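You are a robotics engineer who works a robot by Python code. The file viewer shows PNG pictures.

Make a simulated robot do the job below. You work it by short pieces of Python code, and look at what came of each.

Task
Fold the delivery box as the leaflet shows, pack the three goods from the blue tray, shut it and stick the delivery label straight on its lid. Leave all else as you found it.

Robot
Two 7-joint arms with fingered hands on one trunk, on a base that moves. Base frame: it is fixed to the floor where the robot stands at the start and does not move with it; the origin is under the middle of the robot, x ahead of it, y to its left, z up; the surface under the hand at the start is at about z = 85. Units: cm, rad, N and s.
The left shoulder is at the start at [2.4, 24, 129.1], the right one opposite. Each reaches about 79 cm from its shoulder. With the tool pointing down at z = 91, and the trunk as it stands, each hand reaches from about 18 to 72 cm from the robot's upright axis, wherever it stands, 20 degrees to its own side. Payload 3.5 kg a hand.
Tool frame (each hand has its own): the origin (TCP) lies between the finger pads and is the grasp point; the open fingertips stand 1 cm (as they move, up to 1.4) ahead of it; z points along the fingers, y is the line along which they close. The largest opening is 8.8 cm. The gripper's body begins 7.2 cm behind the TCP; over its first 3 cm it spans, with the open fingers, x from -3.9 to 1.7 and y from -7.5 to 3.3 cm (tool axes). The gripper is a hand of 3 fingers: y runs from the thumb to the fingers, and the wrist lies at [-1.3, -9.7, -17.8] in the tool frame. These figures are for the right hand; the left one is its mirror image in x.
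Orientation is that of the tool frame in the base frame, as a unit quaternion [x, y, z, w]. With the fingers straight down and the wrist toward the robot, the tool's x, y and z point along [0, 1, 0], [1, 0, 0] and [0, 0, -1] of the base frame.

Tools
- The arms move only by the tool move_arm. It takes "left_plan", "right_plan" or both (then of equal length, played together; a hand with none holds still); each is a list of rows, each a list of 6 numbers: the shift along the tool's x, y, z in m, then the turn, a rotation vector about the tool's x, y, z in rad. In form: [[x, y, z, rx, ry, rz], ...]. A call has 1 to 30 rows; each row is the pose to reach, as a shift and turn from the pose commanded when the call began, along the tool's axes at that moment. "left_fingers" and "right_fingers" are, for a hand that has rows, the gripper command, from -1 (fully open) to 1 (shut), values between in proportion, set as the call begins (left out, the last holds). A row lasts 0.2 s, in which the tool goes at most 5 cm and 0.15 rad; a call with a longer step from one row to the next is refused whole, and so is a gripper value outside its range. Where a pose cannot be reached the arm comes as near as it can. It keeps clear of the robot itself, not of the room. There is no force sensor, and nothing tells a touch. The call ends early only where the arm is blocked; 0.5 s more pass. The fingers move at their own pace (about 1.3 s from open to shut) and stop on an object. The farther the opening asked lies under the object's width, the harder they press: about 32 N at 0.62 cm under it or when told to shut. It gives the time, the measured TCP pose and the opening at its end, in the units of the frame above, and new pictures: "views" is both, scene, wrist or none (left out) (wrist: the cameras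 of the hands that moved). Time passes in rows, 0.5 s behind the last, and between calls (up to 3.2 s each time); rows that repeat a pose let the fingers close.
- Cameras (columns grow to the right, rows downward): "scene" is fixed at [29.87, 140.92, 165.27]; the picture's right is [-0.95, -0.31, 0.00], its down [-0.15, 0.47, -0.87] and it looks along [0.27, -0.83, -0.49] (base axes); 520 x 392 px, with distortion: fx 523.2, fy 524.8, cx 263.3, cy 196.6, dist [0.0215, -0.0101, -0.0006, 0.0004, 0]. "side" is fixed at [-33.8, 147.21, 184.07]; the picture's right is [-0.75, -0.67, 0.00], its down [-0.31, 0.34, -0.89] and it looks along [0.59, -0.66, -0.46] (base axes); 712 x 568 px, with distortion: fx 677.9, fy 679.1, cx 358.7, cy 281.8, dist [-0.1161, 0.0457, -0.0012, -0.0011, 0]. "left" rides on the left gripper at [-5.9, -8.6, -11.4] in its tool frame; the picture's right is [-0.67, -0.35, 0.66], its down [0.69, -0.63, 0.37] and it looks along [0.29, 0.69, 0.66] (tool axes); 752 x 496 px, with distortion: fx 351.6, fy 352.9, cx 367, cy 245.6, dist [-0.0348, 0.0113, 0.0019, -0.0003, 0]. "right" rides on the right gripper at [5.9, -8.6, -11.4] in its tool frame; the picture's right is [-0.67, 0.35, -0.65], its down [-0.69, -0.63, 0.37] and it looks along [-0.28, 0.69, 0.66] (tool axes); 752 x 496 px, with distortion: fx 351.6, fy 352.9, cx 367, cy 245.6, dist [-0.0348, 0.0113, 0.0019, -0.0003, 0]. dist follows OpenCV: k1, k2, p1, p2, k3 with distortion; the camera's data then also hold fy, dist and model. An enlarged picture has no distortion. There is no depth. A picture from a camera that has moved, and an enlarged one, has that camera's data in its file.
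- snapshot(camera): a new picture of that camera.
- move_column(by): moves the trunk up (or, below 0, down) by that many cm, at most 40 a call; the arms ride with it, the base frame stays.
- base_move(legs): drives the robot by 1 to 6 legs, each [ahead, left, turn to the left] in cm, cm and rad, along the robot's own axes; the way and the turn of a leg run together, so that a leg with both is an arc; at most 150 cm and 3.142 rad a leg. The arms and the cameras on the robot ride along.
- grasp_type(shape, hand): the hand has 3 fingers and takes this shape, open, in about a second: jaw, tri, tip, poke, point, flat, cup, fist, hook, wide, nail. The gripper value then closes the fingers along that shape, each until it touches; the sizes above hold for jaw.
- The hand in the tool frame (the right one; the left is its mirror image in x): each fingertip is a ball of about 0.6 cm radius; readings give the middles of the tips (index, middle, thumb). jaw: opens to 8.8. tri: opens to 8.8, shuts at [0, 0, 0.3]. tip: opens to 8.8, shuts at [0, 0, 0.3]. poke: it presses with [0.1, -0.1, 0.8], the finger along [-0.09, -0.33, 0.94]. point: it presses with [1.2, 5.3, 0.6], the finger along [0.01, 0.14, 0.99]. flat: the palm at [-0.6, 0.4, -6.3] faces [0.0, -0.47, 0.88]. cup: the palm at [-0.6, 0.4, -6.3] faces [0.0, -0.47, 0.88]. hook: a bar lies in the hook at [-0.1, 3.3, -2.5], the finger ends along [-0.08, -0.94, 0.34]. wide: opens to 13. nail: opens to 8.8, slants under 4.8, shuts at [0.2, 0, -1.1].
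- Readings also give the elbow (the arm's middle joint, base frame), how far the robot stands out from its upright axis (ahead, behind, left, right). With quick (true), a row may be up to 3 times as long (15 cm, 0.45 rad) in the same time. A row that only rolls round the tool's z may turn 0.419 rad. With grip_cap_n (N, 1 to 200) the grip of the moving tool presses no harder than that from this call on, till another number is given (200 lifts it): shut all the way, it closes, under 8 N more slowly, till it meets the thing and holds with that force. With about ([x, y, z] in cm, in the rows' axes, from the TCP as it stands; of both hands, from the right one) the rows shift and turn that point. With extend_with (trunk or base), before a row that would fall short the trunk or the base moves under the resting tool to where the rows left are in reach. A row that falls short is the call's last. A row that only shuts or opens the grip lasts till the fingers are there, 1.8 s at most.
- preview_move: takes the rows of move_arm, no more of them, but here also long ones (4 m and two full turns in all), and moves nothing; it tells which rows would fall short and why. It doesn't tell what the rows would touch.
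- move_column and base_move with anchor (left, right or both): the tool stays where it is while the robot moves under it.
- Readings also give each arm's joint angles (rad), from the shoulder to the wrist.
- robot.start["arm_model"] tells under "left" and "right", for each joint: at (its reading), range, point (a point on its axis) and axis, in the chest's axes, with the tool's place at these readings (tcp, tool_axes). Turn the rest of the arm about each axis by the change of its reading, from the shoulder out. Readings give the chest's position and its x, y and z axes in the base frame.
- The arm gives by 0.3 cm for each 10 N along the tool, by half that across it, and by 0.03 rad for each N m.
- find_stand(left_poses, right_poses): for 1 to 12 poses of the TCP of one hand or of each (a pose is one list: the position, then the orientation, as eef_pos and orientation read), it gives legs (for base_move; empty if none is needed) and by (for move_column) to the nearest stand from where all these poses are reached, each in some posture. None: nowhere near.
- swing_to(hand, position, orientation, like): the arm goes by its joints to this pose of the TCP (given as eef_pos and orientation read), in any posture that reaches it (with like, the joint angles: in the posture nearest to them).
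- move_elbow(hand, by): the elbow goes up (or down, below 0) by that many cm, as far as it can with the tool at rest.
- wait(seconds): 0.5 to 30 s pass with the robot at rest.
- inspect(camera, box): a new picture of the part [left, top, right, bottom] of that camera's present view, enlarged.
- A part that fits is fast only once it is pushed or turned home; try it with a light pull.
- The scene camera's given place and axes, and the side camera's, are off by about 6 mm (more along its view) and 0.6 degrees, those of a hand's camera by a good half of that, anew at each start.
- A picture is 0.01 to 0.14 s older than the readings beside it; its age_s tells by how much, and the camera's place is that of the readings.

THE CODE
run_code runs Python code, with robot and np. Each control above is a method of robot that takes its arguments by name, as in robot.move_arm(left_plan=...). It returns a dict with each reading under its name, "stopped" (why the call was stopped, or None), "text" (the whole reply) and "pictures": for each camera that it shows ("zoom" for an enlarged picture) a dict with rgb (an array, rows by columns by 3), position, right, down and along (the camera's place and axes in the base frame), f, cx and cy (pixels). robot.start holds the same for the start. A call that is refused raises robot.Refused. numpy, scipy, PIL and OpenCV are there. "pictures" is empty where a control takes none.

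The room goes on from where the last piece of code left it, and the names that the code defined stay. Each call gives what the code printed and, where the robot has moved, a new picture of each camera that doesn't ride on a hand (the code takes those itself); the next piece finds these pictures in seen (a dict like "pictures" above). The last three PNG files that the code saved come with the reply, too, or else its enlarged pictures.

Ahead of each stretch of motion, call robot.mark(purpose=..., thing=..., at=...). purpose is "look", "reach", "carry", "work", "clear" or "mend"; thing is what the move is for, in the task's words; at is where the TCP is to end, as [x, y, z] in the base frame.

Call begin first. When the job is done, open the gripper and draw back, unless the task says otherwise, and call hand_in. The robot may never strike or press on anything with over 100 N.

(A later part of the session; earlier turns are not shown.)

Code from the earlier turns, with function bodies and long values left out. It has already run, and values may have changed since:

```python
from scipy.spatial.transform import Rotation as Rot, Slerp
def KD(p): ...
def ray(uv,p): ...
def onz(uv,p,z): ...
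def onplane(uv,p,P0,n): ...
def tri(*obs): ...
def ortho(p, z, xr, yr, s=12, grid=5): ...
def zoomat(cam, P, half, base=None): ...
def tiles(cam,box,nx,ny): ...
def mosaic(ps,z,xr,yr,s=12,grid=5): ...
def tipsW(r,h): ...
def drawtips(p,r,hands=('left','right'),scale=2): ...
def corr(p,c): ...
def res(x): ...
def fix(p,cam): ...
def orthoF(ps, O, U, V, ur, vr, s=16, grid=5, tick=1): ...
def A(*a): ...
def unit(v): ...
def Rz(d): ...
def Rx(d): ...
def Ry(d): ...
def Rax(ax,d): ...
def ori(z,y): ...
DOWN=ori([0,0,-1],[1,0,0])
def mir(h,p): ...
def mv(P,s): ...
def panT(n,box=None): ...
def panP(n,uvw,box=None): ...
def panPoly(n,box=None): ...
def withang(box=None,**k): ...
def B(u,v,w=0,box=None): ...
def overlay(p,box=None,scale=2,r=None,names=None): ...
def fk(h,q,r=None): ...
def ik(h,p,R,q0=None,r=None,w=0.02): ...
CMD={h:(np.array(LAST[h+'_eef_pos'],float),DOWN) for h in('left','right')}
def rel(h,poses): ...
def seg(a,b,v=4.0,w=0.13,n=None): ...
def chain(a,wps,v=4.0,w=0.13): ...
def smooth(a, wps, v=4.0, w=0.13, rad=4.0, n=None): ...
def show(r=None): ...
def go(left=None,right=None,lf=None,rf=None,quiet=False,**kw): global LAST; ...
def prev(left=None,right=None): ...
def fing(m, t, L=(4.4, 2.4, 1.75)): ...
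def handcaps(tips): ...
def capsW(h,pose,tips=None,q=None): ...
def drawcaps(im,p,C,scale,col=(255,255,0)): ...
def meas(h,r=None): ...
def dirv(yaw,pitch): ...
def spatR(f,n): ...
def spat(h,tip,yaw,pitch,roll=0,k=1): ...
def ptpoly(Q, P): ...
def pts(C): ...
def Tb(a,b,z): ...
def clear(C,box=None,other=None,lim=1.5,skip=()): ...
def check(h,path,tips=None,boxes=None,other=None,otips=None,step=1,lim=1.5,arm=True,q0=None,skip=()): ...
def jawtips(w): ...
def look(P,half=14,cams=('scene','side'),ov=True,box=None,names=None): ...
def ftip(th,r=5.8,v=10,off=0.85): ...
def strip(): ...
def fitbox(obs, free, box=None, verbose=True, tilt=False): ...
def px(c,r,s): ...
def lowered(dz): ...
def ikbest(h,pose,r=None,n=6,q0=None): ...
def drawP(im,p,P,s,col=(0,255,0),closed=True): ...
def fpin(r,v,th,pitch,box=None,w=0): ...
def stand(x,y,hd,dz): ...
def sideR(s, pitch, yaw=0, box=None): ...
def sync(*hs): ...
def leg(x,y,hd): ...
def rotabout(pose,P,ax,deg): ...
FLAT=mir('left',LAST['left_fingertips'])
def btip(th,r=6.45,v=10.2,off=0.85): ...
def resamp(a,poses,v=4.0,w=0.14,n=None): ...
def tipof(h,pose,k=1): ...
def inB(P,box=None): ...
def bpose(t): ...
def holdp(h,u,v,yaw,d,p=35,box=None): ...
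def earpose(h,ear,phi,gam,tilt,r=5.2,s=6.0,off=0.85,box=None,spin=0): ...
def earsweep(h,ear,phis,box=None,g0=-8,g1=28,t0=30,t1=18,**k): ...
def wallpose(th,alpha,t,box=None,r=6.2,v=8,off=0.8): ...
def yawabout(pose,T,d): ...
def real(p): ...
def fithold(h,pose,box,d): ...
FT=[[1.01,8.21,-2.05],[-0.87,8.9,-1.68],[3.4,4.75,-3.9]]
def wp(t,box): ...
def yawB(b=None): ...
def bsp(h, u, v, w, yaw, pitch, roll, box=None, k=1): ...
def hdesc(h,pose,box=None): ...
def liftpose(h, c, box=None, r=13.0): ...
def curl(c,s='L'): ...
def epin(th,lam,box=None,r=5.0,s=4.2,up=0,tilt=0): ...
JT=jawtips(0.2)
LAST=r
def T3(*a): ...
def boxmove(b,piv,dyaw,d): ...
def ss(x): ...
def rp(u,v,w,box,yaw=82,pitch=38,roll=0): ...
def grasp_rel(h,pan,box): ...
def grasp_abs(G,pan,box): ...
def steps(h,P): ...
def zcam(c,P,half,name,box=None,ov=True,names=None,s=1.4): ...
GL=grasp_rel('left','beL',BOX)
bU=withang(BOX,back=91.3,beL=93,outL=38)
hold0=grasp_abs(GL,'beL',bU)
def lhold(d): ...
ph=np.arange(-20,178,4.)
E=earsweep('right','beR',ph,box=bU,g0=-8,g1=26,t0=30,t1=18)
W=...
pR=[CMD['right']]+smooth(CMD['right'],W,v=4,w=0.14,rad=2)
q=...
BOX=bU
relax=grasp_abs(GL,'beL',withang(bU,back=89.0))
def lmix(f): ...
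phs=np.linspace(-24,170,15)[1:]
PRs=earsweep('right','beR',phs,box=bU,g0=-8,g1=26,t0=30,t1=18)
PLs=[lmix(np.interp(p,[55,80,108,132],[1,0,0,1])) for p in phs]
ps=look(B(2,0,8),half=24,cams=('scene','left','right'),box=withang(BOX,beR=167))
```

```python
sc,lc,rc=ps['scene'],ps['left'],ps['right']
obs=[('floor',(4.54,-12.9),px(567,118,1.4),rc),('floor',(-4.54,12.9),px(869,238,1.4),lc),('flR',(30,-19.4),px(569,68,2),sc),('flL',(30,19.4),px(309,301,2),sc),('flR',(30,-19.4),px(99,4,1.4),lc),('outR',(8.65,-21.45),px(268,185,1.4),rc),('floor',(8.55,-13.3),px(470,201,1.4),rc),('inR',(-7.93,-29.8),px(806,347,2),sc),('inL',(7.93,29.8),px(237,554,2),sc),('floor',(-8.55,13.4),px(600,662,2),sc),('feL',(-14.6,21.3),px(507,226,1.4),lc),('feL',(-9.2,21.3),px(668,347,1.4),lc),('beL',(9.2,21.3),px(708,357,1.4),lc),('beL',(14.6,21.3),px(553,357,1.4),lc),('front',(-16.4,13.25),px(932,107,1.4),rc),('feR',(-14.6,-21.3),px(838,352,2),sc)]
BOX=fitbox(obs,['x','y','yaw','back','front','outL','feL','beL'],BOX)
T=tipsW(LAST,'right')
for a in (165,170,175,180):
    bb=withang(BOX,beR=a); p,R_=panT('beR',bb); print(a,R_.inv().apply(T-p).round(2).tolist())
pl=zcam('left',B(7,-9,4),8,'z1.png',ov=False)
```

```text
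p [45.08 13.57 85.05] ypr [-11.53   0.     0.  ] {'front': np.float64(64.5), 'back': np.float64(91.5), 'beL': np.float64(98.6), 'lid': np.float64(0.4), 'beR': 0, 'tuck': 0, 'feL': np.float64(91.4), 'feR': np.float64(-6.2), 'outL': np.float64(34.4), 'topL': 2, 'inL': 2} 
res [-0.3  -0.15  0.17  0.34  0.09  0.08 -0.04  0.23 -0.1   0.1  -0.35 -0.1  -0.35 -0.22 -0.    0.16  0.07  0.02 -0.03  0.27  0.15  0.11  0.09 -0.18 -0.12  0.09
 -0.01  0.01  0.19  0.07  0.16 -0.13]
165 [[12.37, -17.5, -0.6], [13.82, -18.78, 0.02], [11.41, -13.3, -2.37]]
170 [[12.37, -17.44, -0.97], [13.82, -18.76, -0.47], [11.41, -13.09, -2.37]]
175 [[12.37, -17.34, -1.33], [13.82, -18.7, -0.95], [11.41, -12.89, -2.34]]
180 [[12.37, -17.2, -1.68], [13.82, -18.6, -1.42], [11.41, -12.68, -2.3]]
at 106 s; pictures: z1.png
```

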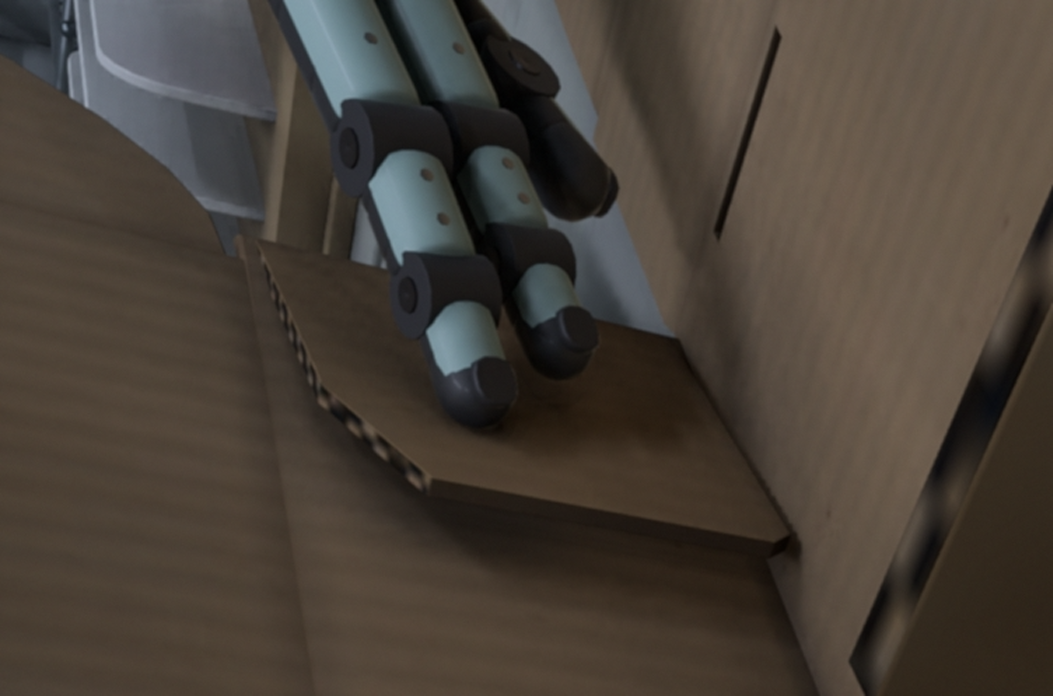

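```python
bU=withang(BOX,back=91.3,beR=92)
phs=np.array([160,146,131,116,101,86,72])
R1=earsweep('right','beR',phs,box=bU,g0=-8,g1=26,t0=30,t1=18)
L1=[lmix(np.interp(p,[110,135],[0,1])) for p in phs]
ph=np.arange(-16,172,4.)
EF=earsweep('right','feR',ph,box=bU,g0=-12,g1=26,t0=18,t1=12)
f0=earpose('right','feR',-26,-14,18,box=bU)
print(hdesc('right',R1[-1]),hdesc('right',f0),hdesc('right',EF[25]),hdesc('right',EF[-1]))
W=[rp(-3,-21.5,6,bU,78,21,-100),rp(-10,-24,5.5,bU,74,16,-108),rp(-14,-23,4.2,bU,72,12,-114),f0]
R2=smooth(R1[-1],W,v=4,w=0.14,rad=2)
L2=[lmix(0),lmix(0.5),lmix(1)]
pR=R1+R2; pL=L1+L2; print(len(pR),steps('right',pR),steps('left',pL))
q=check('right',R2,FT,bU,q0=np.array(LAST['right_joint angles']),lim=2.5)
check('right',EF,FT,[withang(bU,feR=min(p,168)) for p in ph],other=[hold0],otips=JT,step=4,q0=q,lim=2.5)
r=prev(pL,pR+resamp(pR[-1],EF,v=2.5))
```

```text
(array([  3. , -15.9,   5.1]), 85, 25, -93) (array([-13.8, -18.3,   3.2]), 70, 10, -119) (array([ -5.5, -14.7,   7.2]), 87, 15, -115) (array([-8.9, -7.6,  5.6]), 107, 21, -109)
14 (np.float64(3.891051344505125), np.float64(0.09231223229792966)) (np.float64(0.7160850672367695), np.float64(0.02408554367752142))
0 [ 46.4 -11.9  92.8] 
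1 [ 43.  -13.8  93.3] 
2 [ 39.5 -14.9  93.5] 
3 [ 35.7 -15.5  93.4] inR:2.5(thumb2)
4 [ 32.2 -15.1  93. ] feR:1.6(middle3)
5 [ 30.  -13.1  92.3] feR:1.7(middle3)
6 [30.3 -9.5 91.9] feR:2.2(index3)
q [-0.54  0.81 -0.55  2.28 -0.73  0.4  -1.37]
0 [ 31.3 -10.   92.3] feR:-0.1(index3)
4 [ 32.6 -10.8  93. ] feR:0.3(middle3) inR:2.4(thumb2)
8 [ 34.5 -10.9  93.7] feR:0.2(middle3) inR:2.0(thumb2)
12 [ 36.5 -10.6  94.4] feR:0.2(middle3)
16 [38.3 -9.7 95. ] feR:0.2(middle3)
20 [40.  -8.5 95.5] feR:0.2(middle3)
24 [41.3 -6.9 95.8] feR:0.1(middle3)
28 [42.3 -5.  95.9] feR:0.1(middle3)
32 [42.9 -3.  95.9] feR:0.1(middle3)
36 [43.1 -0.9 95.6] feR:0.1(middle3)
40 [42.9  1.1 95.1] feR:0.0(middle3)
44 [42.3  2.8 94.5] front:2.0(middle3) feR:0.0(middle3)
46 [41.8  3.5 94.1] front:1.3(middle3) feR:0.0(middle3)
q [ 0.91  0.92 -1.47  2.12 -0.57  0.14 -0.61]
every row is in reach
left fingertips at the last pose, as now bent (base frame): [[51.2, 25.0, 88.6], [52.6, 24.7, 89.4], [51.9, 25.8, 89.1]]
right fingertips at the last pose, as now bent (base frame): [[35.4, 6.5, 89.3], [34.6, 7.9, 90.6], [37.5, 2.4, 88.9]]
at 106 s; pictures: scene, side
```

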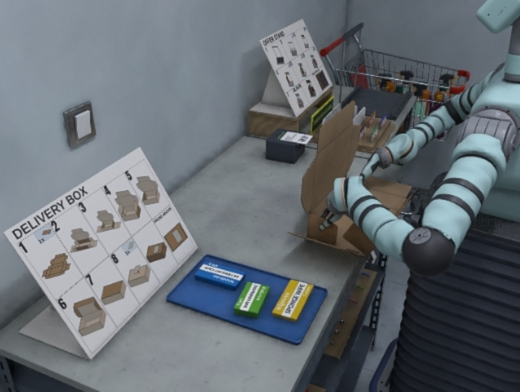

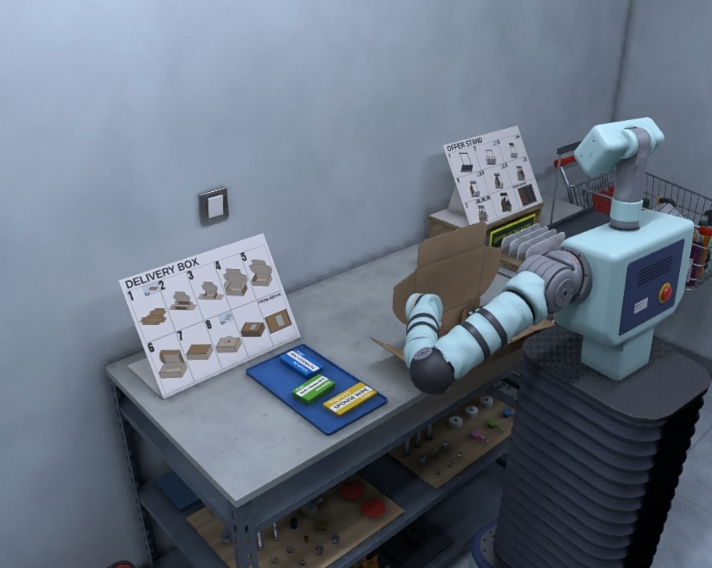

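```python
robot.mark(purpose='reach',thing='front-right ear of the delivery box',at=[float(v) for v in pR[-1][0]])
r=go(pL,pR); BOX=bU
ps=look(B(2,-4,6),half=24,cams=('scene','left','right'))
print(inB(tipsW(LAST,'right')))
```

```text
left [51.51 24.94 89.83] err [-0.05 -0.07  0.73] rot [-0.15 -0.58  0.23] w 0.03 elb [25.97, 56.52, 108.73] q [ 0.05  1.2  -0.33  2.25  1.35 -0.88 -0.56] 
   tips [[-0.49, 0.09, 0.34], [1.1, 0.32, 0.15], [0.26, -0.65, 0.23]]
right [30.31 -9.33 92.09] err [0.03 0.12 0.23] rot [-0.04  0.03 -0.3 ] w 0.0 elb [-10.02, -33.48, 102.67] q [-0.55  0.81 -0.55  2.3  -0.78  0.39 -1.31] 
   tips [[0.99, 8.26, -2.27], [-0.87, 8.9, -1.61], [3.47, 4.69, -3.96]]
t 109.8 stopped None chest [9.07, 7.19, 120.73] base [9.58, 7.03, -0.204]
[[-13.51 -19.44   1.95]
 [-13.84 -18.04   3.44]
 [-13.12 -23.98   0.93]]
at 110 s; pictures: scene, side, z1.png, z2.png, z3.png
```

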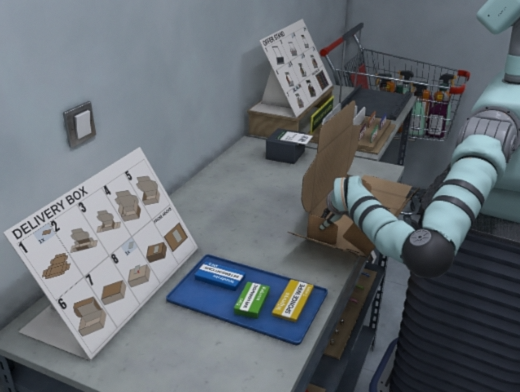

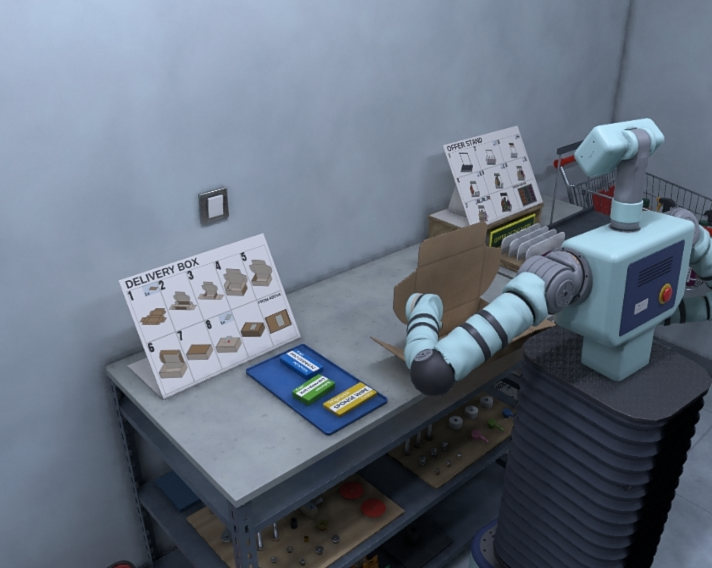

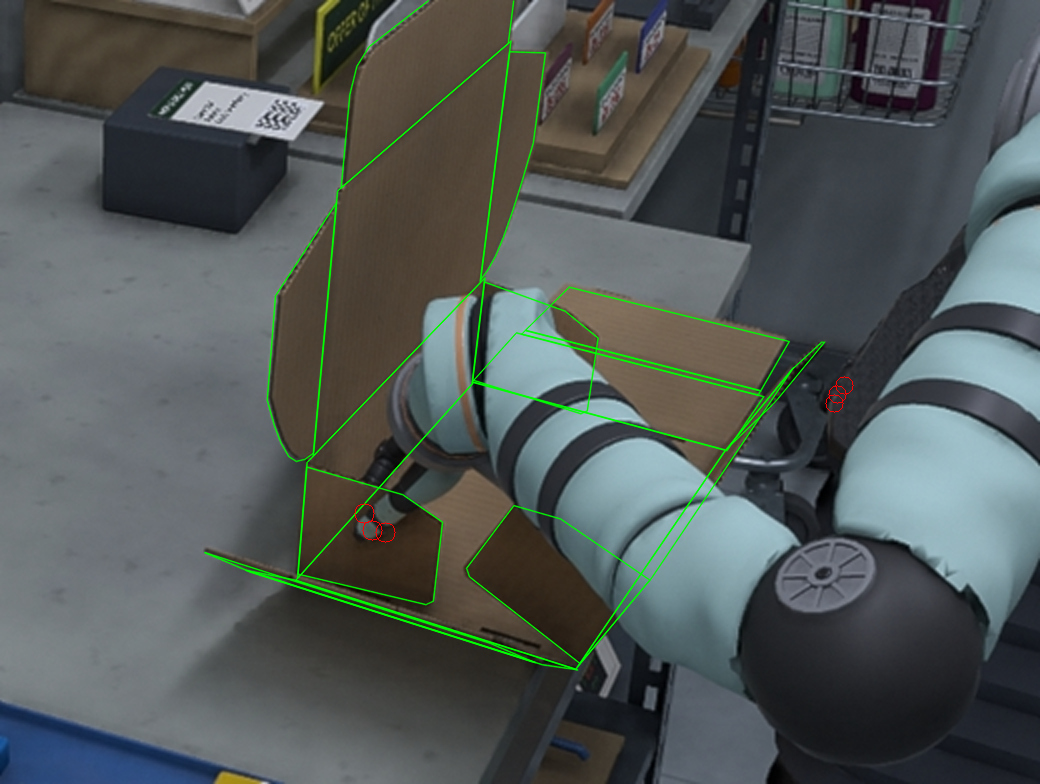

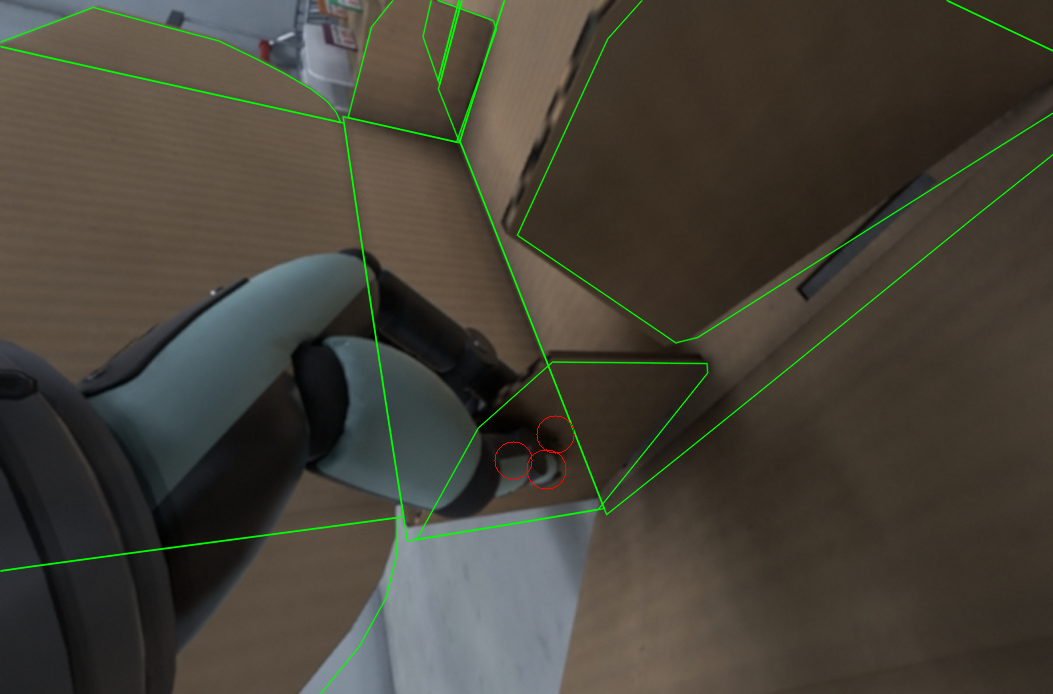

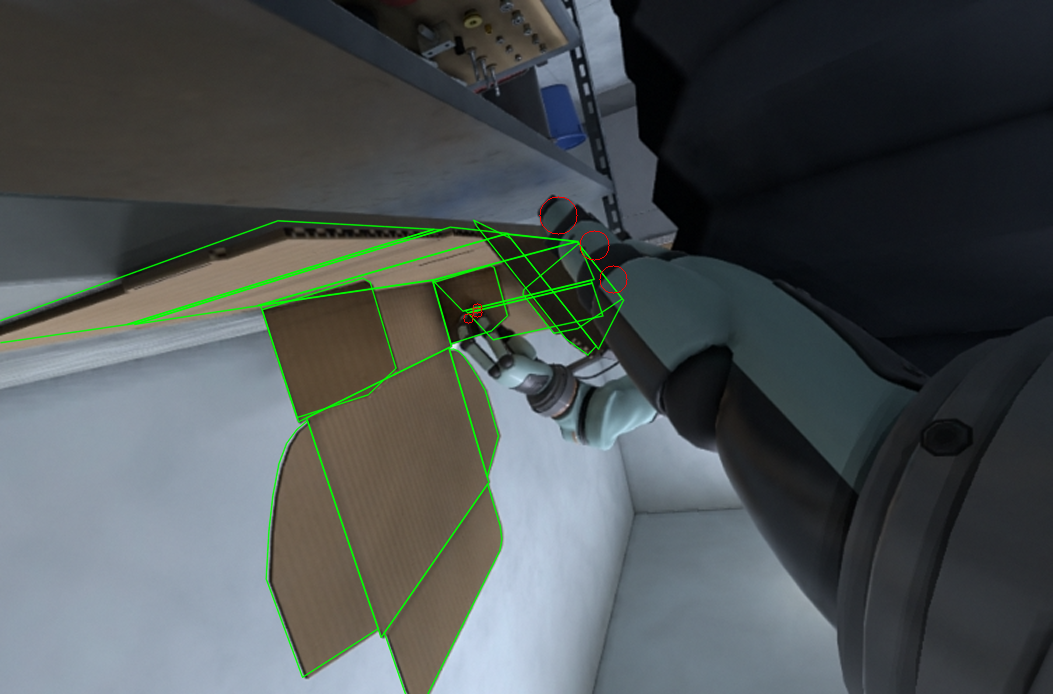

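```python
phs=np.linspace(-26,173,14)[1:]
pR=earsweep('right','feR',phs,box=BOX,g0=-12,g1=26,t0=18,t1=12); print(steps('right',pR))
robot.mark(purpose='work',thing='front-right ear of the delivery box',at=[float(v) for v in pR[-1][0]])
r=go(None,pR)
ps=look(B(-6,-4,6),half=20,cams=('scene','left','right'),box=withang(BOX,feR=165))
print(inB(tipsW(LAST,'right')))
```

```text
(np.float64(2.0572509730732134), np.float64(0.0668015154022241))
left [51.53 24.92 89.79] err [-0.03 -0.09  0.69] rot [-0.12 -0.58  0.12] w 0.03 elb [25.97, 56.52, 108.73] q [ 0.04  1.2  -0.33  2.25  1.35 -0.88 -0.56] 
   tips [[-0.49, 0.09, 0.34], [1.1, 0.32, 0.15], [0.26, -0.65, 0.23]]
right [41.57  4.01 93.97] err [0.03 0.08 0.07] rot [-0.13 -0.19 -0.37] w 0.0 elb [26.47, -40.03, 109.78] q [ 0.95  0.92 -1.5   2.13 -0.62  0.12 -0.54] 
   tips [[1.01, 8.13, -2.09], [-0.89, 9.0, -1.68], [3.47, 4.69, -3.96]]
t 113.7 stopped None chest [9.13, 7.11, 120.67] base [9.58, 7.03, -0.204]
[[ -8.28  -8.42   4.1 ]
 [ -9.52  -7.23   5.35]
 [ -5.61 -12.16   3.57]]
at 114 s; pictures: scene, side, z1.png, z2.png, z3.png
```

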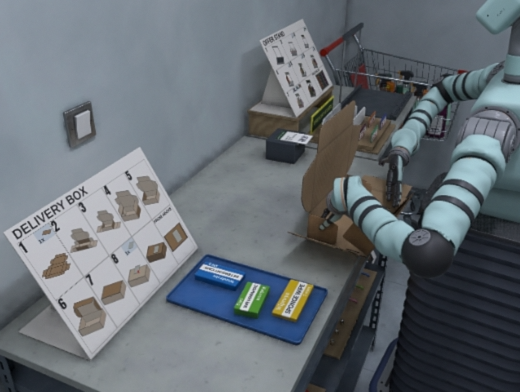

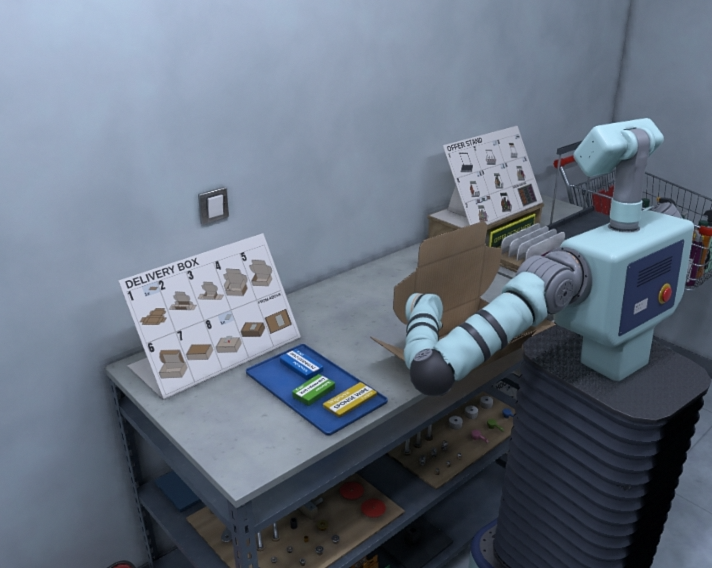

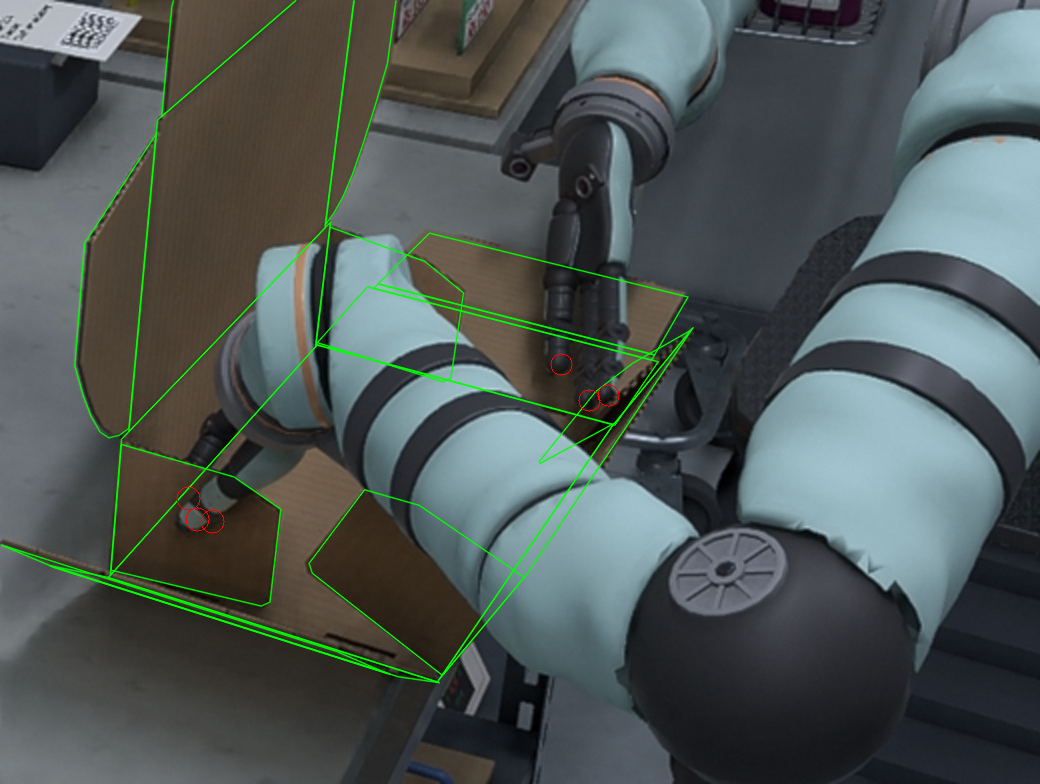

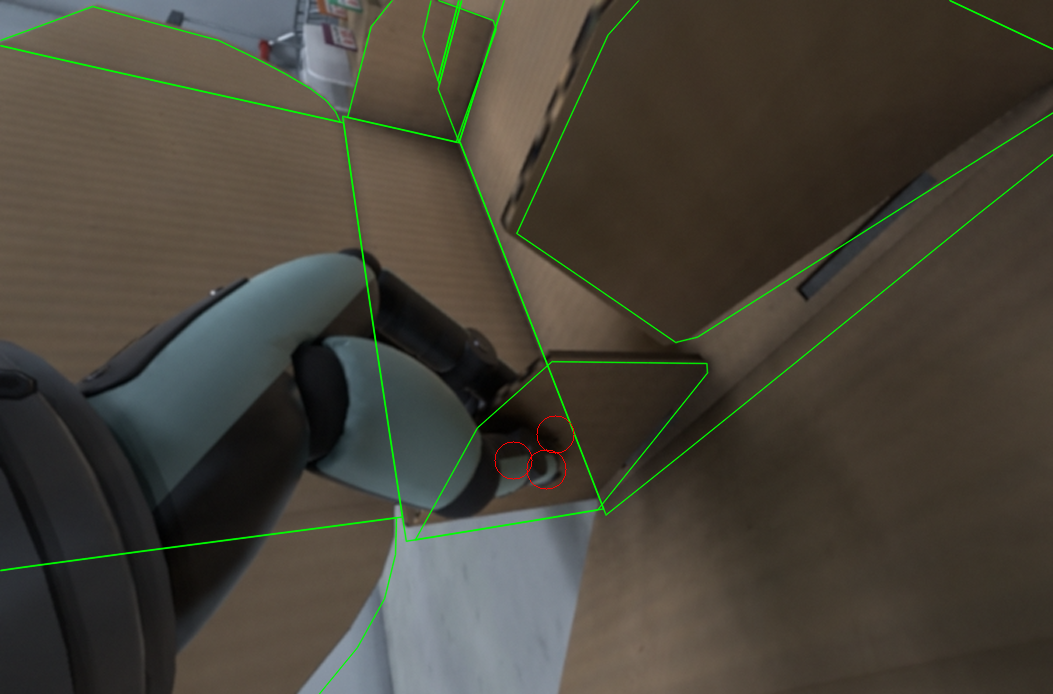

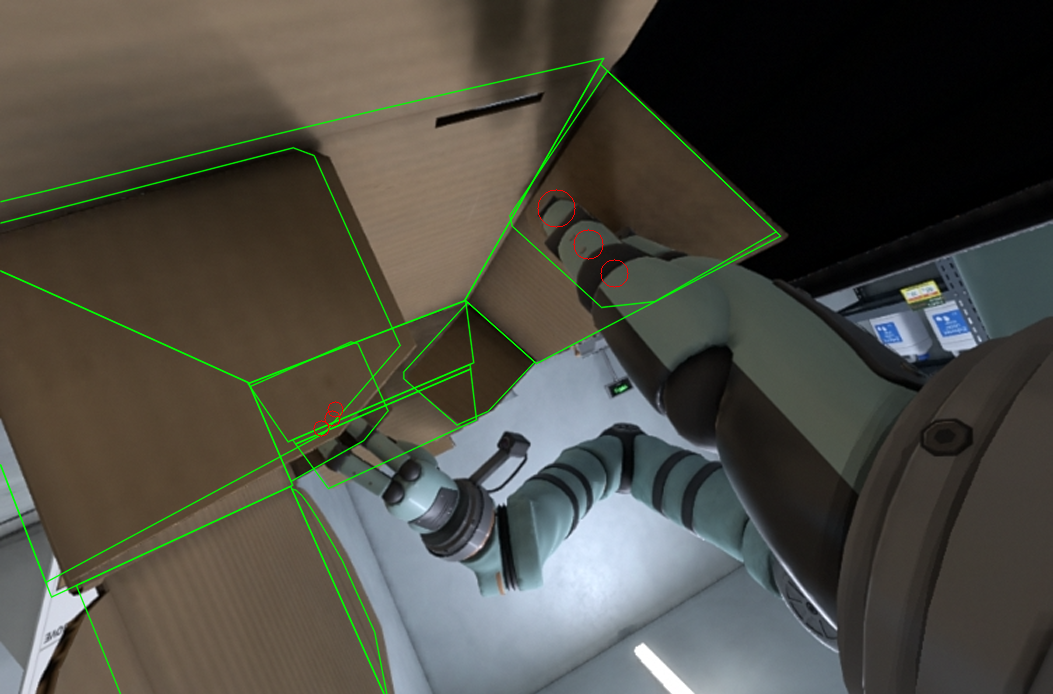

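```python
def wallposeR(th,alpha,t,box=None,r=6.0,v=-10,off=0.8):
    b=withang(box,front=th); Rw=panT('front',b)[1]; er,ev,en=Rw.apply([-1,0,0]),Rw.apply([0,-1,0]),Rw.apply([0,0,1]); al,tt=np.radians([alpha,t])
    a=np.cos(al)*(np.cos(tt)*ev+np.sin(tt)*er)-np.sin(al)*en; R=spatR(-a,en)
    return panP('front',[-8.55-r,v,-off],b)-R.apply(mir('right',FLAT[1])),R
def jpose(h,u,F,w,p,yaw=0,box=None):
    # jaw across side wall: F=(s,height) of the fingertips' middles, w opening, p pitch, yaw>0 brings the wrist toward the robot
    b=box or BOX; sg=1 if h=='left' else -1
    R=b['R']*Rz(sg*(-90+yaw))*Ry(p-90)*DOWN
    return B(u,sg*(13.5+F[0]),F[1],b)-R.apply([0,w/2+0.6,0.35]),R
def Fin(beta,rho,th=90):
    b,t=np.radians([beta,th]); e=lambda a:A(np.cos(a),np.sin(a))
    return 7.95*e(t)+0.65*e(t+b/2)+rho*e(t+b)+0.72*e(t+b-np.pi/2)
def rollpose(h,beta,rho,ht,u=0.5,gap=0.0,box=None,th=90):
    F=Fin(beta,rho,th); d=F-A(0.8+gap,ht); w=np.linalg.norm(d)-1.22; p=np.degrees(np.arctan2(-d[0],d[1]))
    return jpose(h,u,F,w,p,0,box),w,p
def sideang(h,th,beta): s=h[0].upper(); return {'out'+s:th,'top'+s:beta/2,'in'+s:beta/2}
bF=withang(BOX,feR=91,front=79)
for be,rho,ht in ((50,5.3,4.2),(70,5.3,4.2),(90,5.3,4.2),(110,5.2,4.1),(130,5.1,3.9),(150,5.0,3.6),(165,4.9,3.4),(180,4.8,3.3)):
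    P,w,p=rollpose('right',be,rho,ht,box=bF); print(be,'w %.1f p %.0f'%(w,p),end=' ')
    print(clear(capsW('right',P,jawtips(w)),withang(bF,**sideang('right',90,be)),capsW('left',hold0,JT),lim=2.0))
for c,rr,u,p,yw in ((-15,14.6,-6,24,14),(0,14.4,-6,25,14),(15,14.2,-5.6,28,13),(30,14.0,-3.5,31,9),(45,13.8,-1.5,33,5),(60,13.6,-0.3,33,2)):
    P=jpose('right',u,(rr*np.cos(np.radians(c)),rr*np.sin(np.radians(c))),0.6,p,yw,bF)
    for th in np.arange(max(c,0),100,1.):
        s=clear(capsW('right',P,jawtips(0.6)),withang(bF,**sideang('right',th,th*0.12)),lim=0.0)
        if 'inR' not in s and 'outR' not in s and 'topR' not in s: break
    print(c,'panel',th,P[0].round(1),clear(capsW('right',P,jawtips(0.6)),withang(bF,**sideang('right',th,th*0.12)),lim=3))
```

```text
50 w 8.3 p 29 feR:1.3(thumb2) beR:0.7(thumb2) outR:0.1(thumb2) inR:-0.0(middle3)
70 w 7.8 p 41 feR:1.3(thumb2) beR:0.6(thumb2) outR:0.1(thumb2) inR:0.0(middle3)
90 w 7.0 p 53 feR:1.3(thumb2) beR:0.6(thumb2) outR:0.1(thumb2) topR:1.6(thumb1) inR:0.0(index3)
110 w 6.0 p 64 feR:1.3(thumb2) beR:0.6(thumb2) outR:0.1(thumb2) topR:1.1(thumb1) inR:0.0(index3)
130 w 4.8 p 74 feR:1.2(thumb2) beR:0.6(thumb2) outR:0.1(thumb2) topR:0.6(thumb1) inR:0.0(index3)
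150 w 3.4 p 83 feR:1.2(thumb2) beR:0.6(thumb2) outR:0.1(thumb2) topR:0.3(thumb1) inR:0.0(index3)
165 w 2.2 p 89 feR:1.2(thumb2) beR:0.6(thumb2) outR:0.0(thumb2) topR:0.2(thumb1) inR:0.0(index3) flR:1.9(body)
180 w 1.0 p 94 feR:0.6(index3) beR:0.2(middle3) outR:0.0(thumb2) topR:0.2(thumb1) inR:0.0(index3) flR:1.5(body)
-15 panel 2.0 [ 33.4 -12.9  80.6] inR:0.0(index1) table:1.8(middle2)
0 panel 15.0 [ 33.3 -13.2  84.4] inR:0.2(index1) table:1.9(middle3)
15 panel 26.0 [ 33.9 -12.6  88.1] inR:0.0(index1)
30 panel 38.0 [ 36.3 -11.6  91.5] inR:0.1(index2)
45 panel 50.0 [38.7 -9.7 94.2] inR:0.1(index2)
60 panel 63.0 [40.5 -7.  96.3] inR:0.1(index2)
at 114 s; pictures: none, as the robot has not moved
```

```python
b0=withang(BOX,front=64,feR=91)
R1=earsweep('right','feR',np.array([160,145,130,115,100,86,74]),box=b0,g0=-12,g1=26,t0=18,t1=12)
W=[rp(-10,-16.4,6.8,BOX,78,15,-108),rp(-14,-15,5.0,BOX,73,10,-110),wallposeR(52,18,14,BOX,v=-10.5)]
R2=smooth(R1[-1],W,v=3.5,w=0.13,rad=1.5)
R3=[wallposeR(t,18,np.interp(t,[52,92],[14,16]),BOX,v=-10.5) for t in (64,76,86,92)]
R4=[wallposeR(82,18,16,BOX,v=-11),wallposeR(68,18,15,BOX,v=-13.5),rp(-12,-17.5,6.2,BOX,74,12,-88),rp(-11.5,-21,6.2,BOX,75,8,-80)]
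R34=resamp(R2[-1],R3,v=2,w=0.13); R44=resamp(R3[-1],R4,v=3.5,w=0.13)
pR=R1+R2+R34+R44; print(len(R1),len(R2),len(R34),len(R44),steps('right',pR))
q=check('right',R2,FT,b0,q0=np.array(LAST['right_joint angles']),lim=2.5)
q=check('right',R34,FT,[withang(b0,front=t) for t in np.linspace(64,91,len(R34))],q0=q,lim=2.5)
q=check('right',R44,FT,withang(b0,front=79),q0=q,lim=2.5)
print(clear(capsW('right',R44[-1],jawtips(8.8)),withang(b0,front=79),lim=4))
print(clear(capsW('left',hold0,JT),withang(b0,front=91),lim=4))
r=prev(None,pR)
```

```text
7 7 6 9 (np.float64(2.983253537543232), np.float64(0.12822769287532743))
0 [38.3 -7.8 95.2] feR:2.1(middle3)
1 [35.5 -7.9 94.4] front:2.4(middle3) feR:2.2(middle3)
2 [32.9 -7.  93.2] front:1.8(middle3) feR:1.8(middle3)
3 [31.5 -5.9 92.6] front:2.3(middle3) feR:2.3(middle3)
4 [31.5 -4.8 92.7] front:1.9(middle3) feR:1.9(middle3)
5 [31.6 -3.4 92.8] front:1.6(index3) feR:1.6(index3)
6 [31.7 -2.3 92.9] front:1.2(index3) feR:1.8(index3)
q [-0.53  0.45 -0.63  2.13 -0.92  0.61 -1.63]
0 [32.5 -2.5 93. ] front:0.7(index3) feR:1.5(index3)
1 [33.4 -2.6 93.1] front:0.6(middle3) feR:1.4(middle2)
2 [34.3 -2.8 93. ] front:0.5(middle3) feR:1.2(middle2)
3 [35.2 -3.  92.8] front:0.4(middle3) feR:1.1(middle2)
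4 [36.1 -3.2 92.6] front:0.2(middle3) feR:1.0(middle2)
5 [36.9 -3.3 92.2] front:0.1(middle3) feR:0.8(middle2)
q [ 0.05  0.87 -1.    2.43 -0.15 -0.45 -0.89]
0 [36.  -3.5 92.6] front:-0.4(middle3) feR:0.1(middle2)
1 [35.  -4.1 92.9] front:0.3(middle3) feR:0.5(index3)
2 [33.8 -5.1 93. ] front:1.0(middle3) feR:1.0(middle3)
3 [33.1 -6.1 92.9] front:1.5(middle3) feR:1.5(middle3)
4 [33.1 -7.  92.5] front:2.1(middle3) feR:2.1(middle3)
5 [33.  -8.  92.1] 
6 [32.9 -9.  91.7] 
7 [ 32.8 -10.5  91.1] 
8 [ 32.6 -13.1  90.1] 
q [-0.31  1.14 -0.64  2.33 -0.21  0.22 -0.85]
inR:3.8(index3)
floor:3.8(index3) back:2.5(middle2) lid:2.9(middle2) feL:2.1(thumb1) beL:-0.1(thumb2) outL:3.4(thumb2) flL:3.5(middle2)
every row is in reach
right fingertips at the last pose, as now bent (base frame): [[28.9, -5.5, 89.7], [29.5, -4.5, 91.4], [27.2, -9.3, 87.8]]
at 114 s; pictures: scene, side
```

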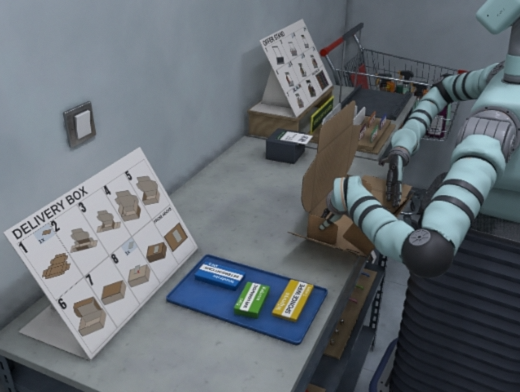

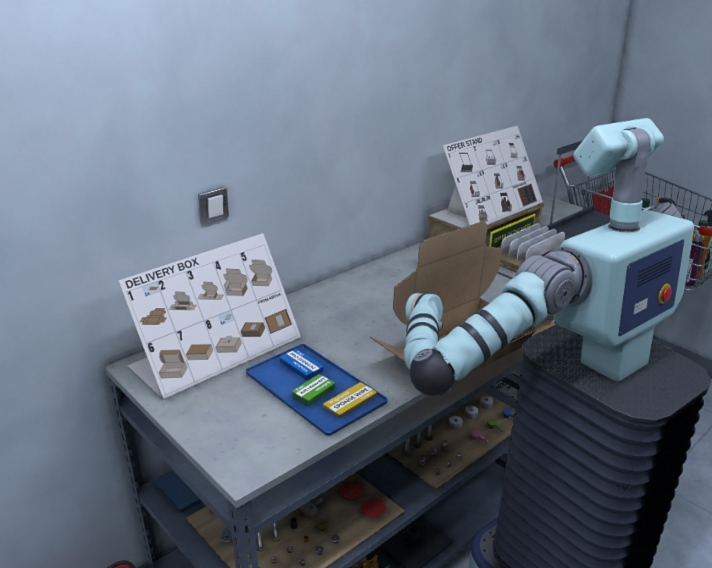

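```python
robot.mark(purpose='work',thing='front wall of the delivery box',at=[float(v) for v in R34[-1][0]])
r=go(None,R1+R2+R34,quiet=True); BOX=withang(b0,front=91)
ps=look(B(-6,-4,6),half=20,cams=('scene',))
robot.mark(purpose='reach',thing='right side wall of the delivery box',at=[33.4,-12.9,80.6])
r=go(None,R44,quiet=True); BOX=withang(b0,front=79)
r=robot.grasp_type(shape='jaw',hand='right'); LAST=r; show(r)
import shutil; shutil.copy('z1.png','z0.png')
ps=look(B(-2,-4,6),half=22,cams=('scene','right'))
```

```text
left [51.61 24.79 89.75] err [ 0.05 -0.22  0.65] rot [-0.15 -0.58  0.23] w 0.03 elb [26.26, 56.59, 108.9] q [ 0.04  1.2  -0.34  2.24  1.34 -0.87 -0.56] 
   tips [[-0.49, 0.09, 0.34], [1.1, 0.32, 0.15], [0.26, -0.65, 0.23]]
right [ 32.55 -13.31  90.46] err [-0.03 -0.19  0.35] rot [-0.27 -0.22 -0.36] w 8.37 elb [-4.38, -40.74, 106.67] q [-0.36  1.09 -0.57  2.33 -0.52  0.24 -0.58] 
   tips [[0.56, 5.0, 0.21], [-0.84, 5.32, 0.35], [0.8, -4.24, 0.28]]
t 122.4 stopped None chest [9.05, 7.06, 121.02] base [9.58, 7.03, -0.204]
at 122 s; pictures: scene, side, z0.png, z1.png, z2.png
```

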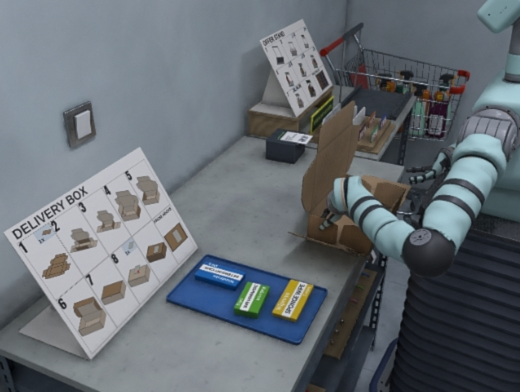

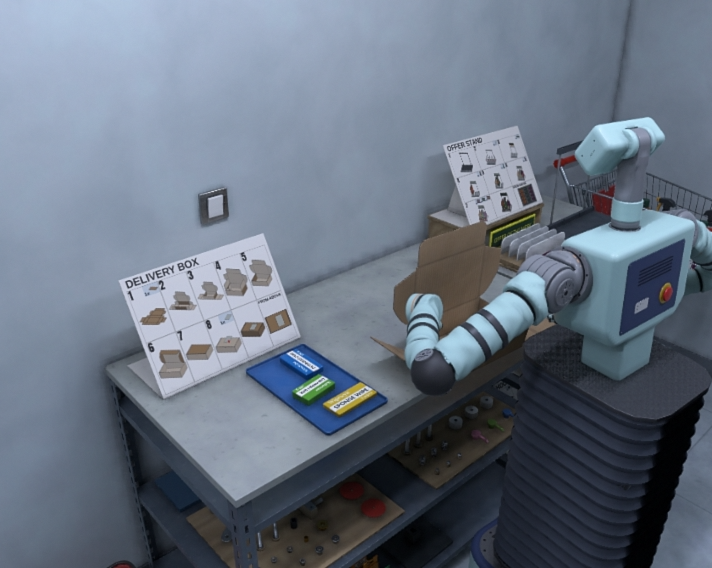

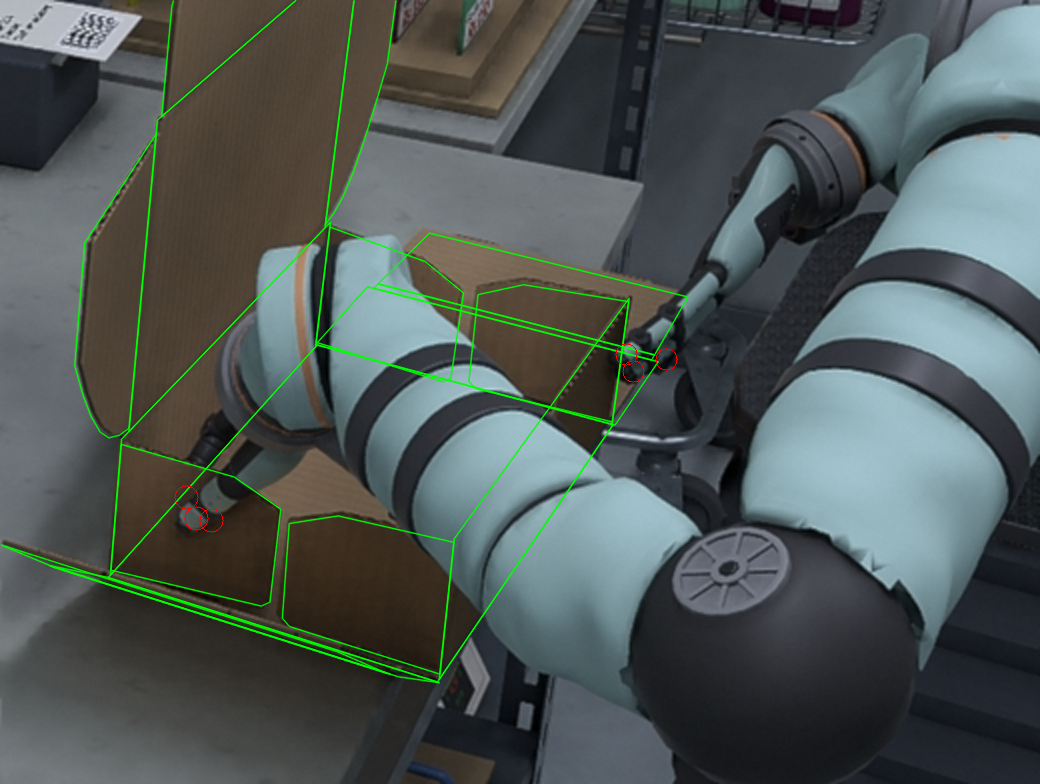

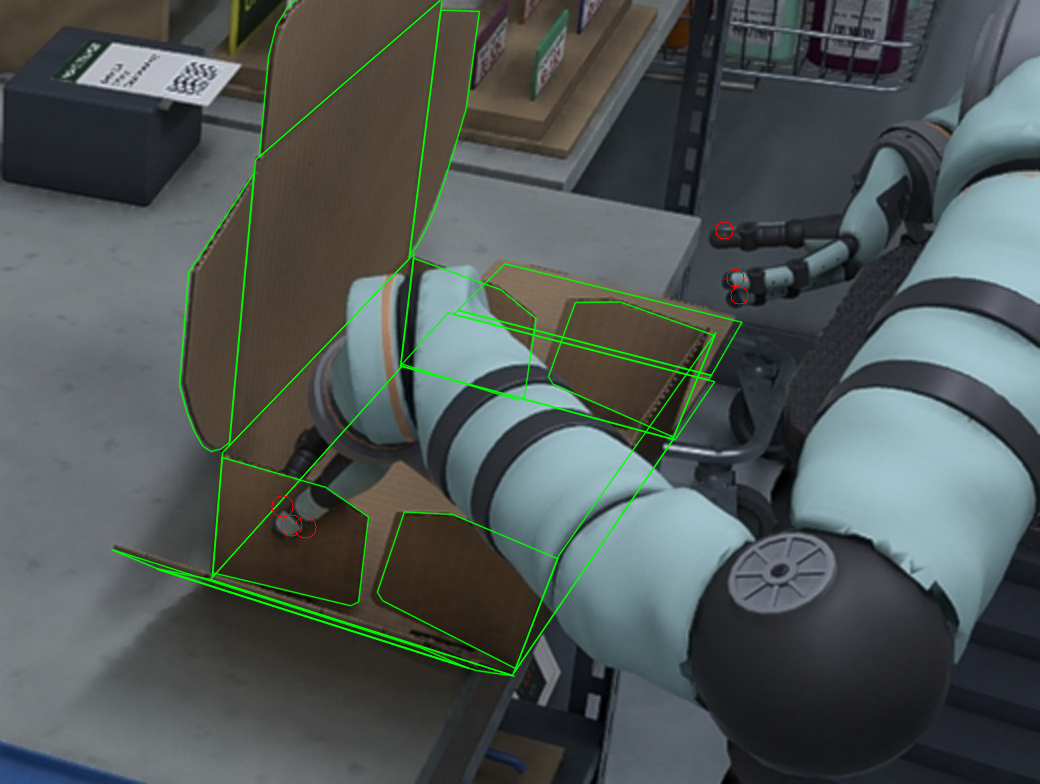

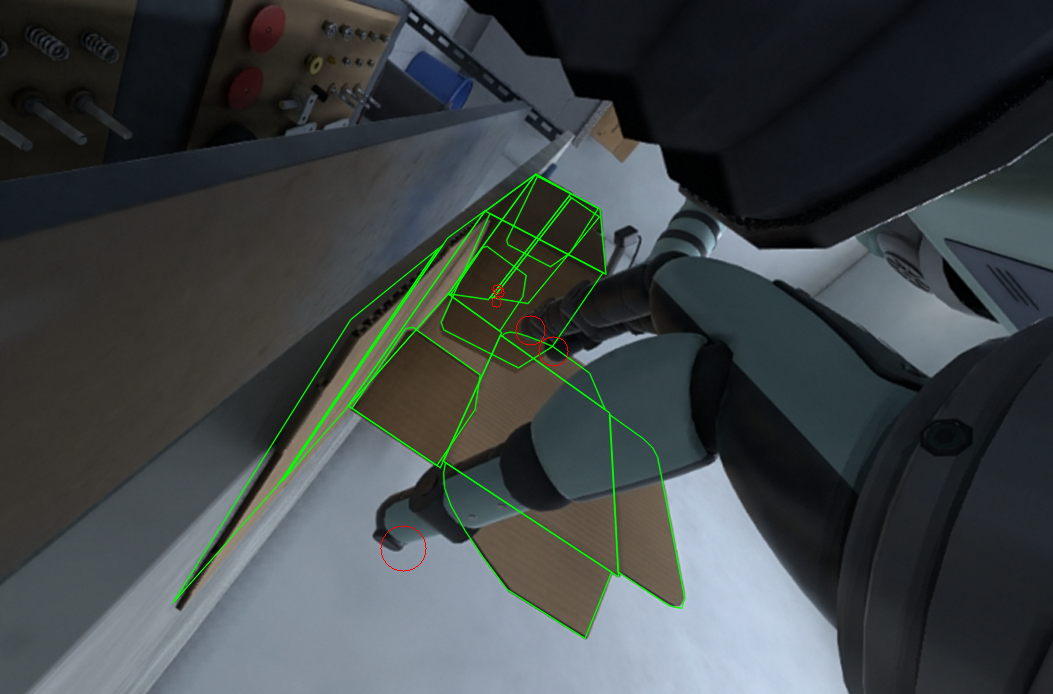

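```python
BOX=withang(BOX,front=80.5)
def liftj(h,c,box=None,w=0.6):
    X=[-15,0,15,30,45,60]; rr=np.interp(c,X,[14.6,14.4,14.2,14.0,13.8,13.6])
    return jpose(h,np.interp(c,X,[-6,-6,-5.6,-3.5,-1.5,-0.3]),(rr*np.cos(np.radians(c)),rr*np.sin(np.radians(c))),w,np.interp(c,X,[24,25,28,31,33,33]),np.interp(c,X,[14,14,13,9,5,2]),box)
u0=liftj('right',-16)
def mixR(a,b,f): return a*Rot.from_rotvec((a.inv()*b).as_rotvec()*f)
W=[(B(-6.6,-33,3.5),mixR(CMD['right'][1],u0[1],0.5)),(B(-6.3,-34,-2.5),mixR(CMD['right'][1],u0[1],0.85)),(u0[0]+BOX['R'].apply([0,-3.5,-0.3]),u0[1]),u0]
pR=smooth(CMD['right'],W,v=3.5,w=0.14,rad=1.5); print(len(pR),steps('right',pR))
for i,P in enumerate(pR):
    print(i,inB(P[0]).round(1),clear(capsW('right',P,jawtips(max(0.6,8.8-1.2*i))),BOX,lim=2.5))
LJ=[liftj('right',c) for c in np.arange(-12,61,4.)]
pLift=resamp(pR[-1],LJ,v=2.5,w=0.13)
check('right',pLift,jawtips(0.6),withang(BOX,outR=85),q0=np.array(LAST['right_joint angles']),lim=3)
r=prev(None,pR+pLift)
```

```text
13 (np.float64(2.699441013361296), np.float64(0.1376476634427561))
0 [ -6.9 -29.3   4.8] 
1 [ -6.8 -30.1   4.5] 
2 [ -6.8 -30.8   4.3] 
3 [ -6.7 -31.6   4. ] 
4 [ -6.7 -32.3   3.7] 
5 [ -6.6 -33.    3.2] 
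6 [ -6.5 -33.3   2. ] 
7 [ -6.4 -33.5   0.4] inR:2.2(index3)
8 [ -6.4 -33.7  -1. ] inR:2.3(index3)
9 [ -6.3 -33.8  -2.5] 
10 [ -6.2 -32.8  -3.8] inR:2.1(index2) table:2.4(middle3)
11 [ -6.2 -30.9  -4.9] inR:1.4(index2) table:2.1(middle2)
12 [ -6.2 -28.2  -4.7] inR:-0.3(index1) table:1.8(middle2)
0 [ 33.3 -13.2  82.6] table:1.8(middle2)
1 [ 33.4 -13.2  84.8] table:1.9(middle3)
2 [ 33.7 -12.9  87. ] table:2.9(middle3)
3 [ 34.4 -12.4  89. ] 
4 [ 35.7 -11.9  90.7] 
5 [ 37.  -11.1  92.4] 
6 [ 38.3 -10.   93.8] 
7 [39.5 -8.6 95.2] 
8 [40.5 -7.  96.3] 
q [ 0.52  1.08 -0.99  1.95 -0.32  0.79  0.81]
every row is in reach
right fingertips at the last pose, as now bent (base frame): [[40.7, -4.1, 100.5], [42.2, -4.2, 100.7], [39.3, -8.9, 92.6]]
at 122 s; pictures: scene, side
```

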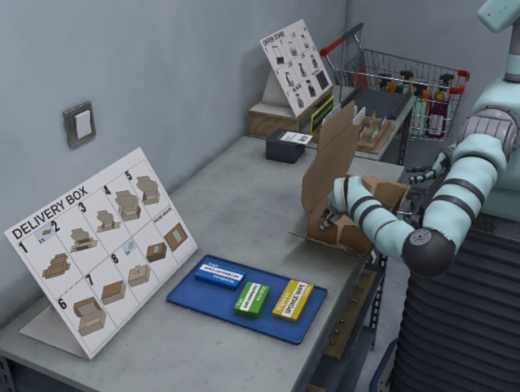

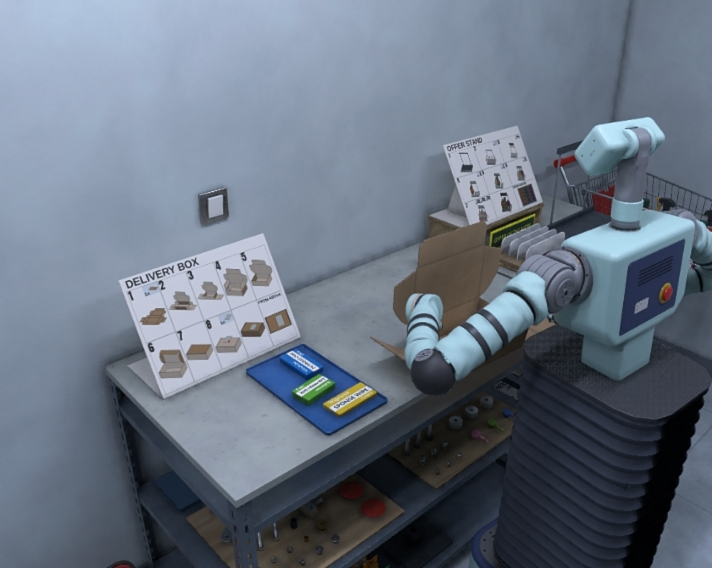

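```python
u0=liftj('right',-20)
W=[(B(-6.6,-33,3.2),mixR(CMD['right'][1],u0[1],0.5)),(B(-6.3,-33.8,-3),mixR(CMD['right'][1],u0[1],0.85)),(u0[0]+BOX['R'].apply([0,-3.5,0]),u0[1]),u0]
pR=smooth(CMD['right'],W,v=3.5,w=0.14,rad=1.5); print(len(pR),steps('right',pR),clear(capsW('right',u0,jawtips(0.6)),BOX,lim=2.5))
robot.mark(purpose='reach',thing='right side wall of the delivery box',at=[float(v) for v in u0[0]])
r=go(None,pR,rf=1-2*0.6/8.8,quiet=True)
pLift=resamp(pR[-1],[liftj('right',c) for c in np.arange(-16,61,4.)],v=2.5,w=0.13)
if not r['stopped']:
    robot.mark(purpose='work',thing='right side wall of the delivery box',at=[float(v) for v in pLift[-1][0]])
    r=go(None,pLift)
BOX=withang(BOX,**sideang('right',62,6))
ps=look(B(-2,-8,6),half=22,cams=('scene','left','right'))
```

```text
12 (np.float64(3.288972872729045), np.float64(0.13863818012757967)) inR:0.6(index1) table:1.8(middle2)
left [51.63 24.78 89.73] err [ 0.07 -0.23  0.63] rot [-0.03 -0.58  0.26] w 0.03 elb [26.26, 56.59, 108.9] q [ 0.04  1.2  -0.34  2.24  1.34 -0.87 -0.56] 
   tips [[-0.49, 0.09, 0.34], [1.1, 0.32, 0.15], [0.26, -0.65, 0.23]]
right [40.67 -7.03 96.27] err [ 0.12 -0.    0.01] rot [-0.19  0.09 -0.55] w 0.58 elb [16.27, -43.81, 108.09] q [ 0.55  1.11 -1.04  1.97 -0.26  0.77  0.76] 
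   tips [[0.52, 0.87, 0.33], [-0.95, 0.83, 0.33], [0.0, -0.89, 0.36]]
t 127.7 stopped None chest [9.03, 7.08, 120.8] base [9.58, 7.03, -0.204]
at 128 s; pictures: scene, side, z1.png, z2.png, z3.png
```

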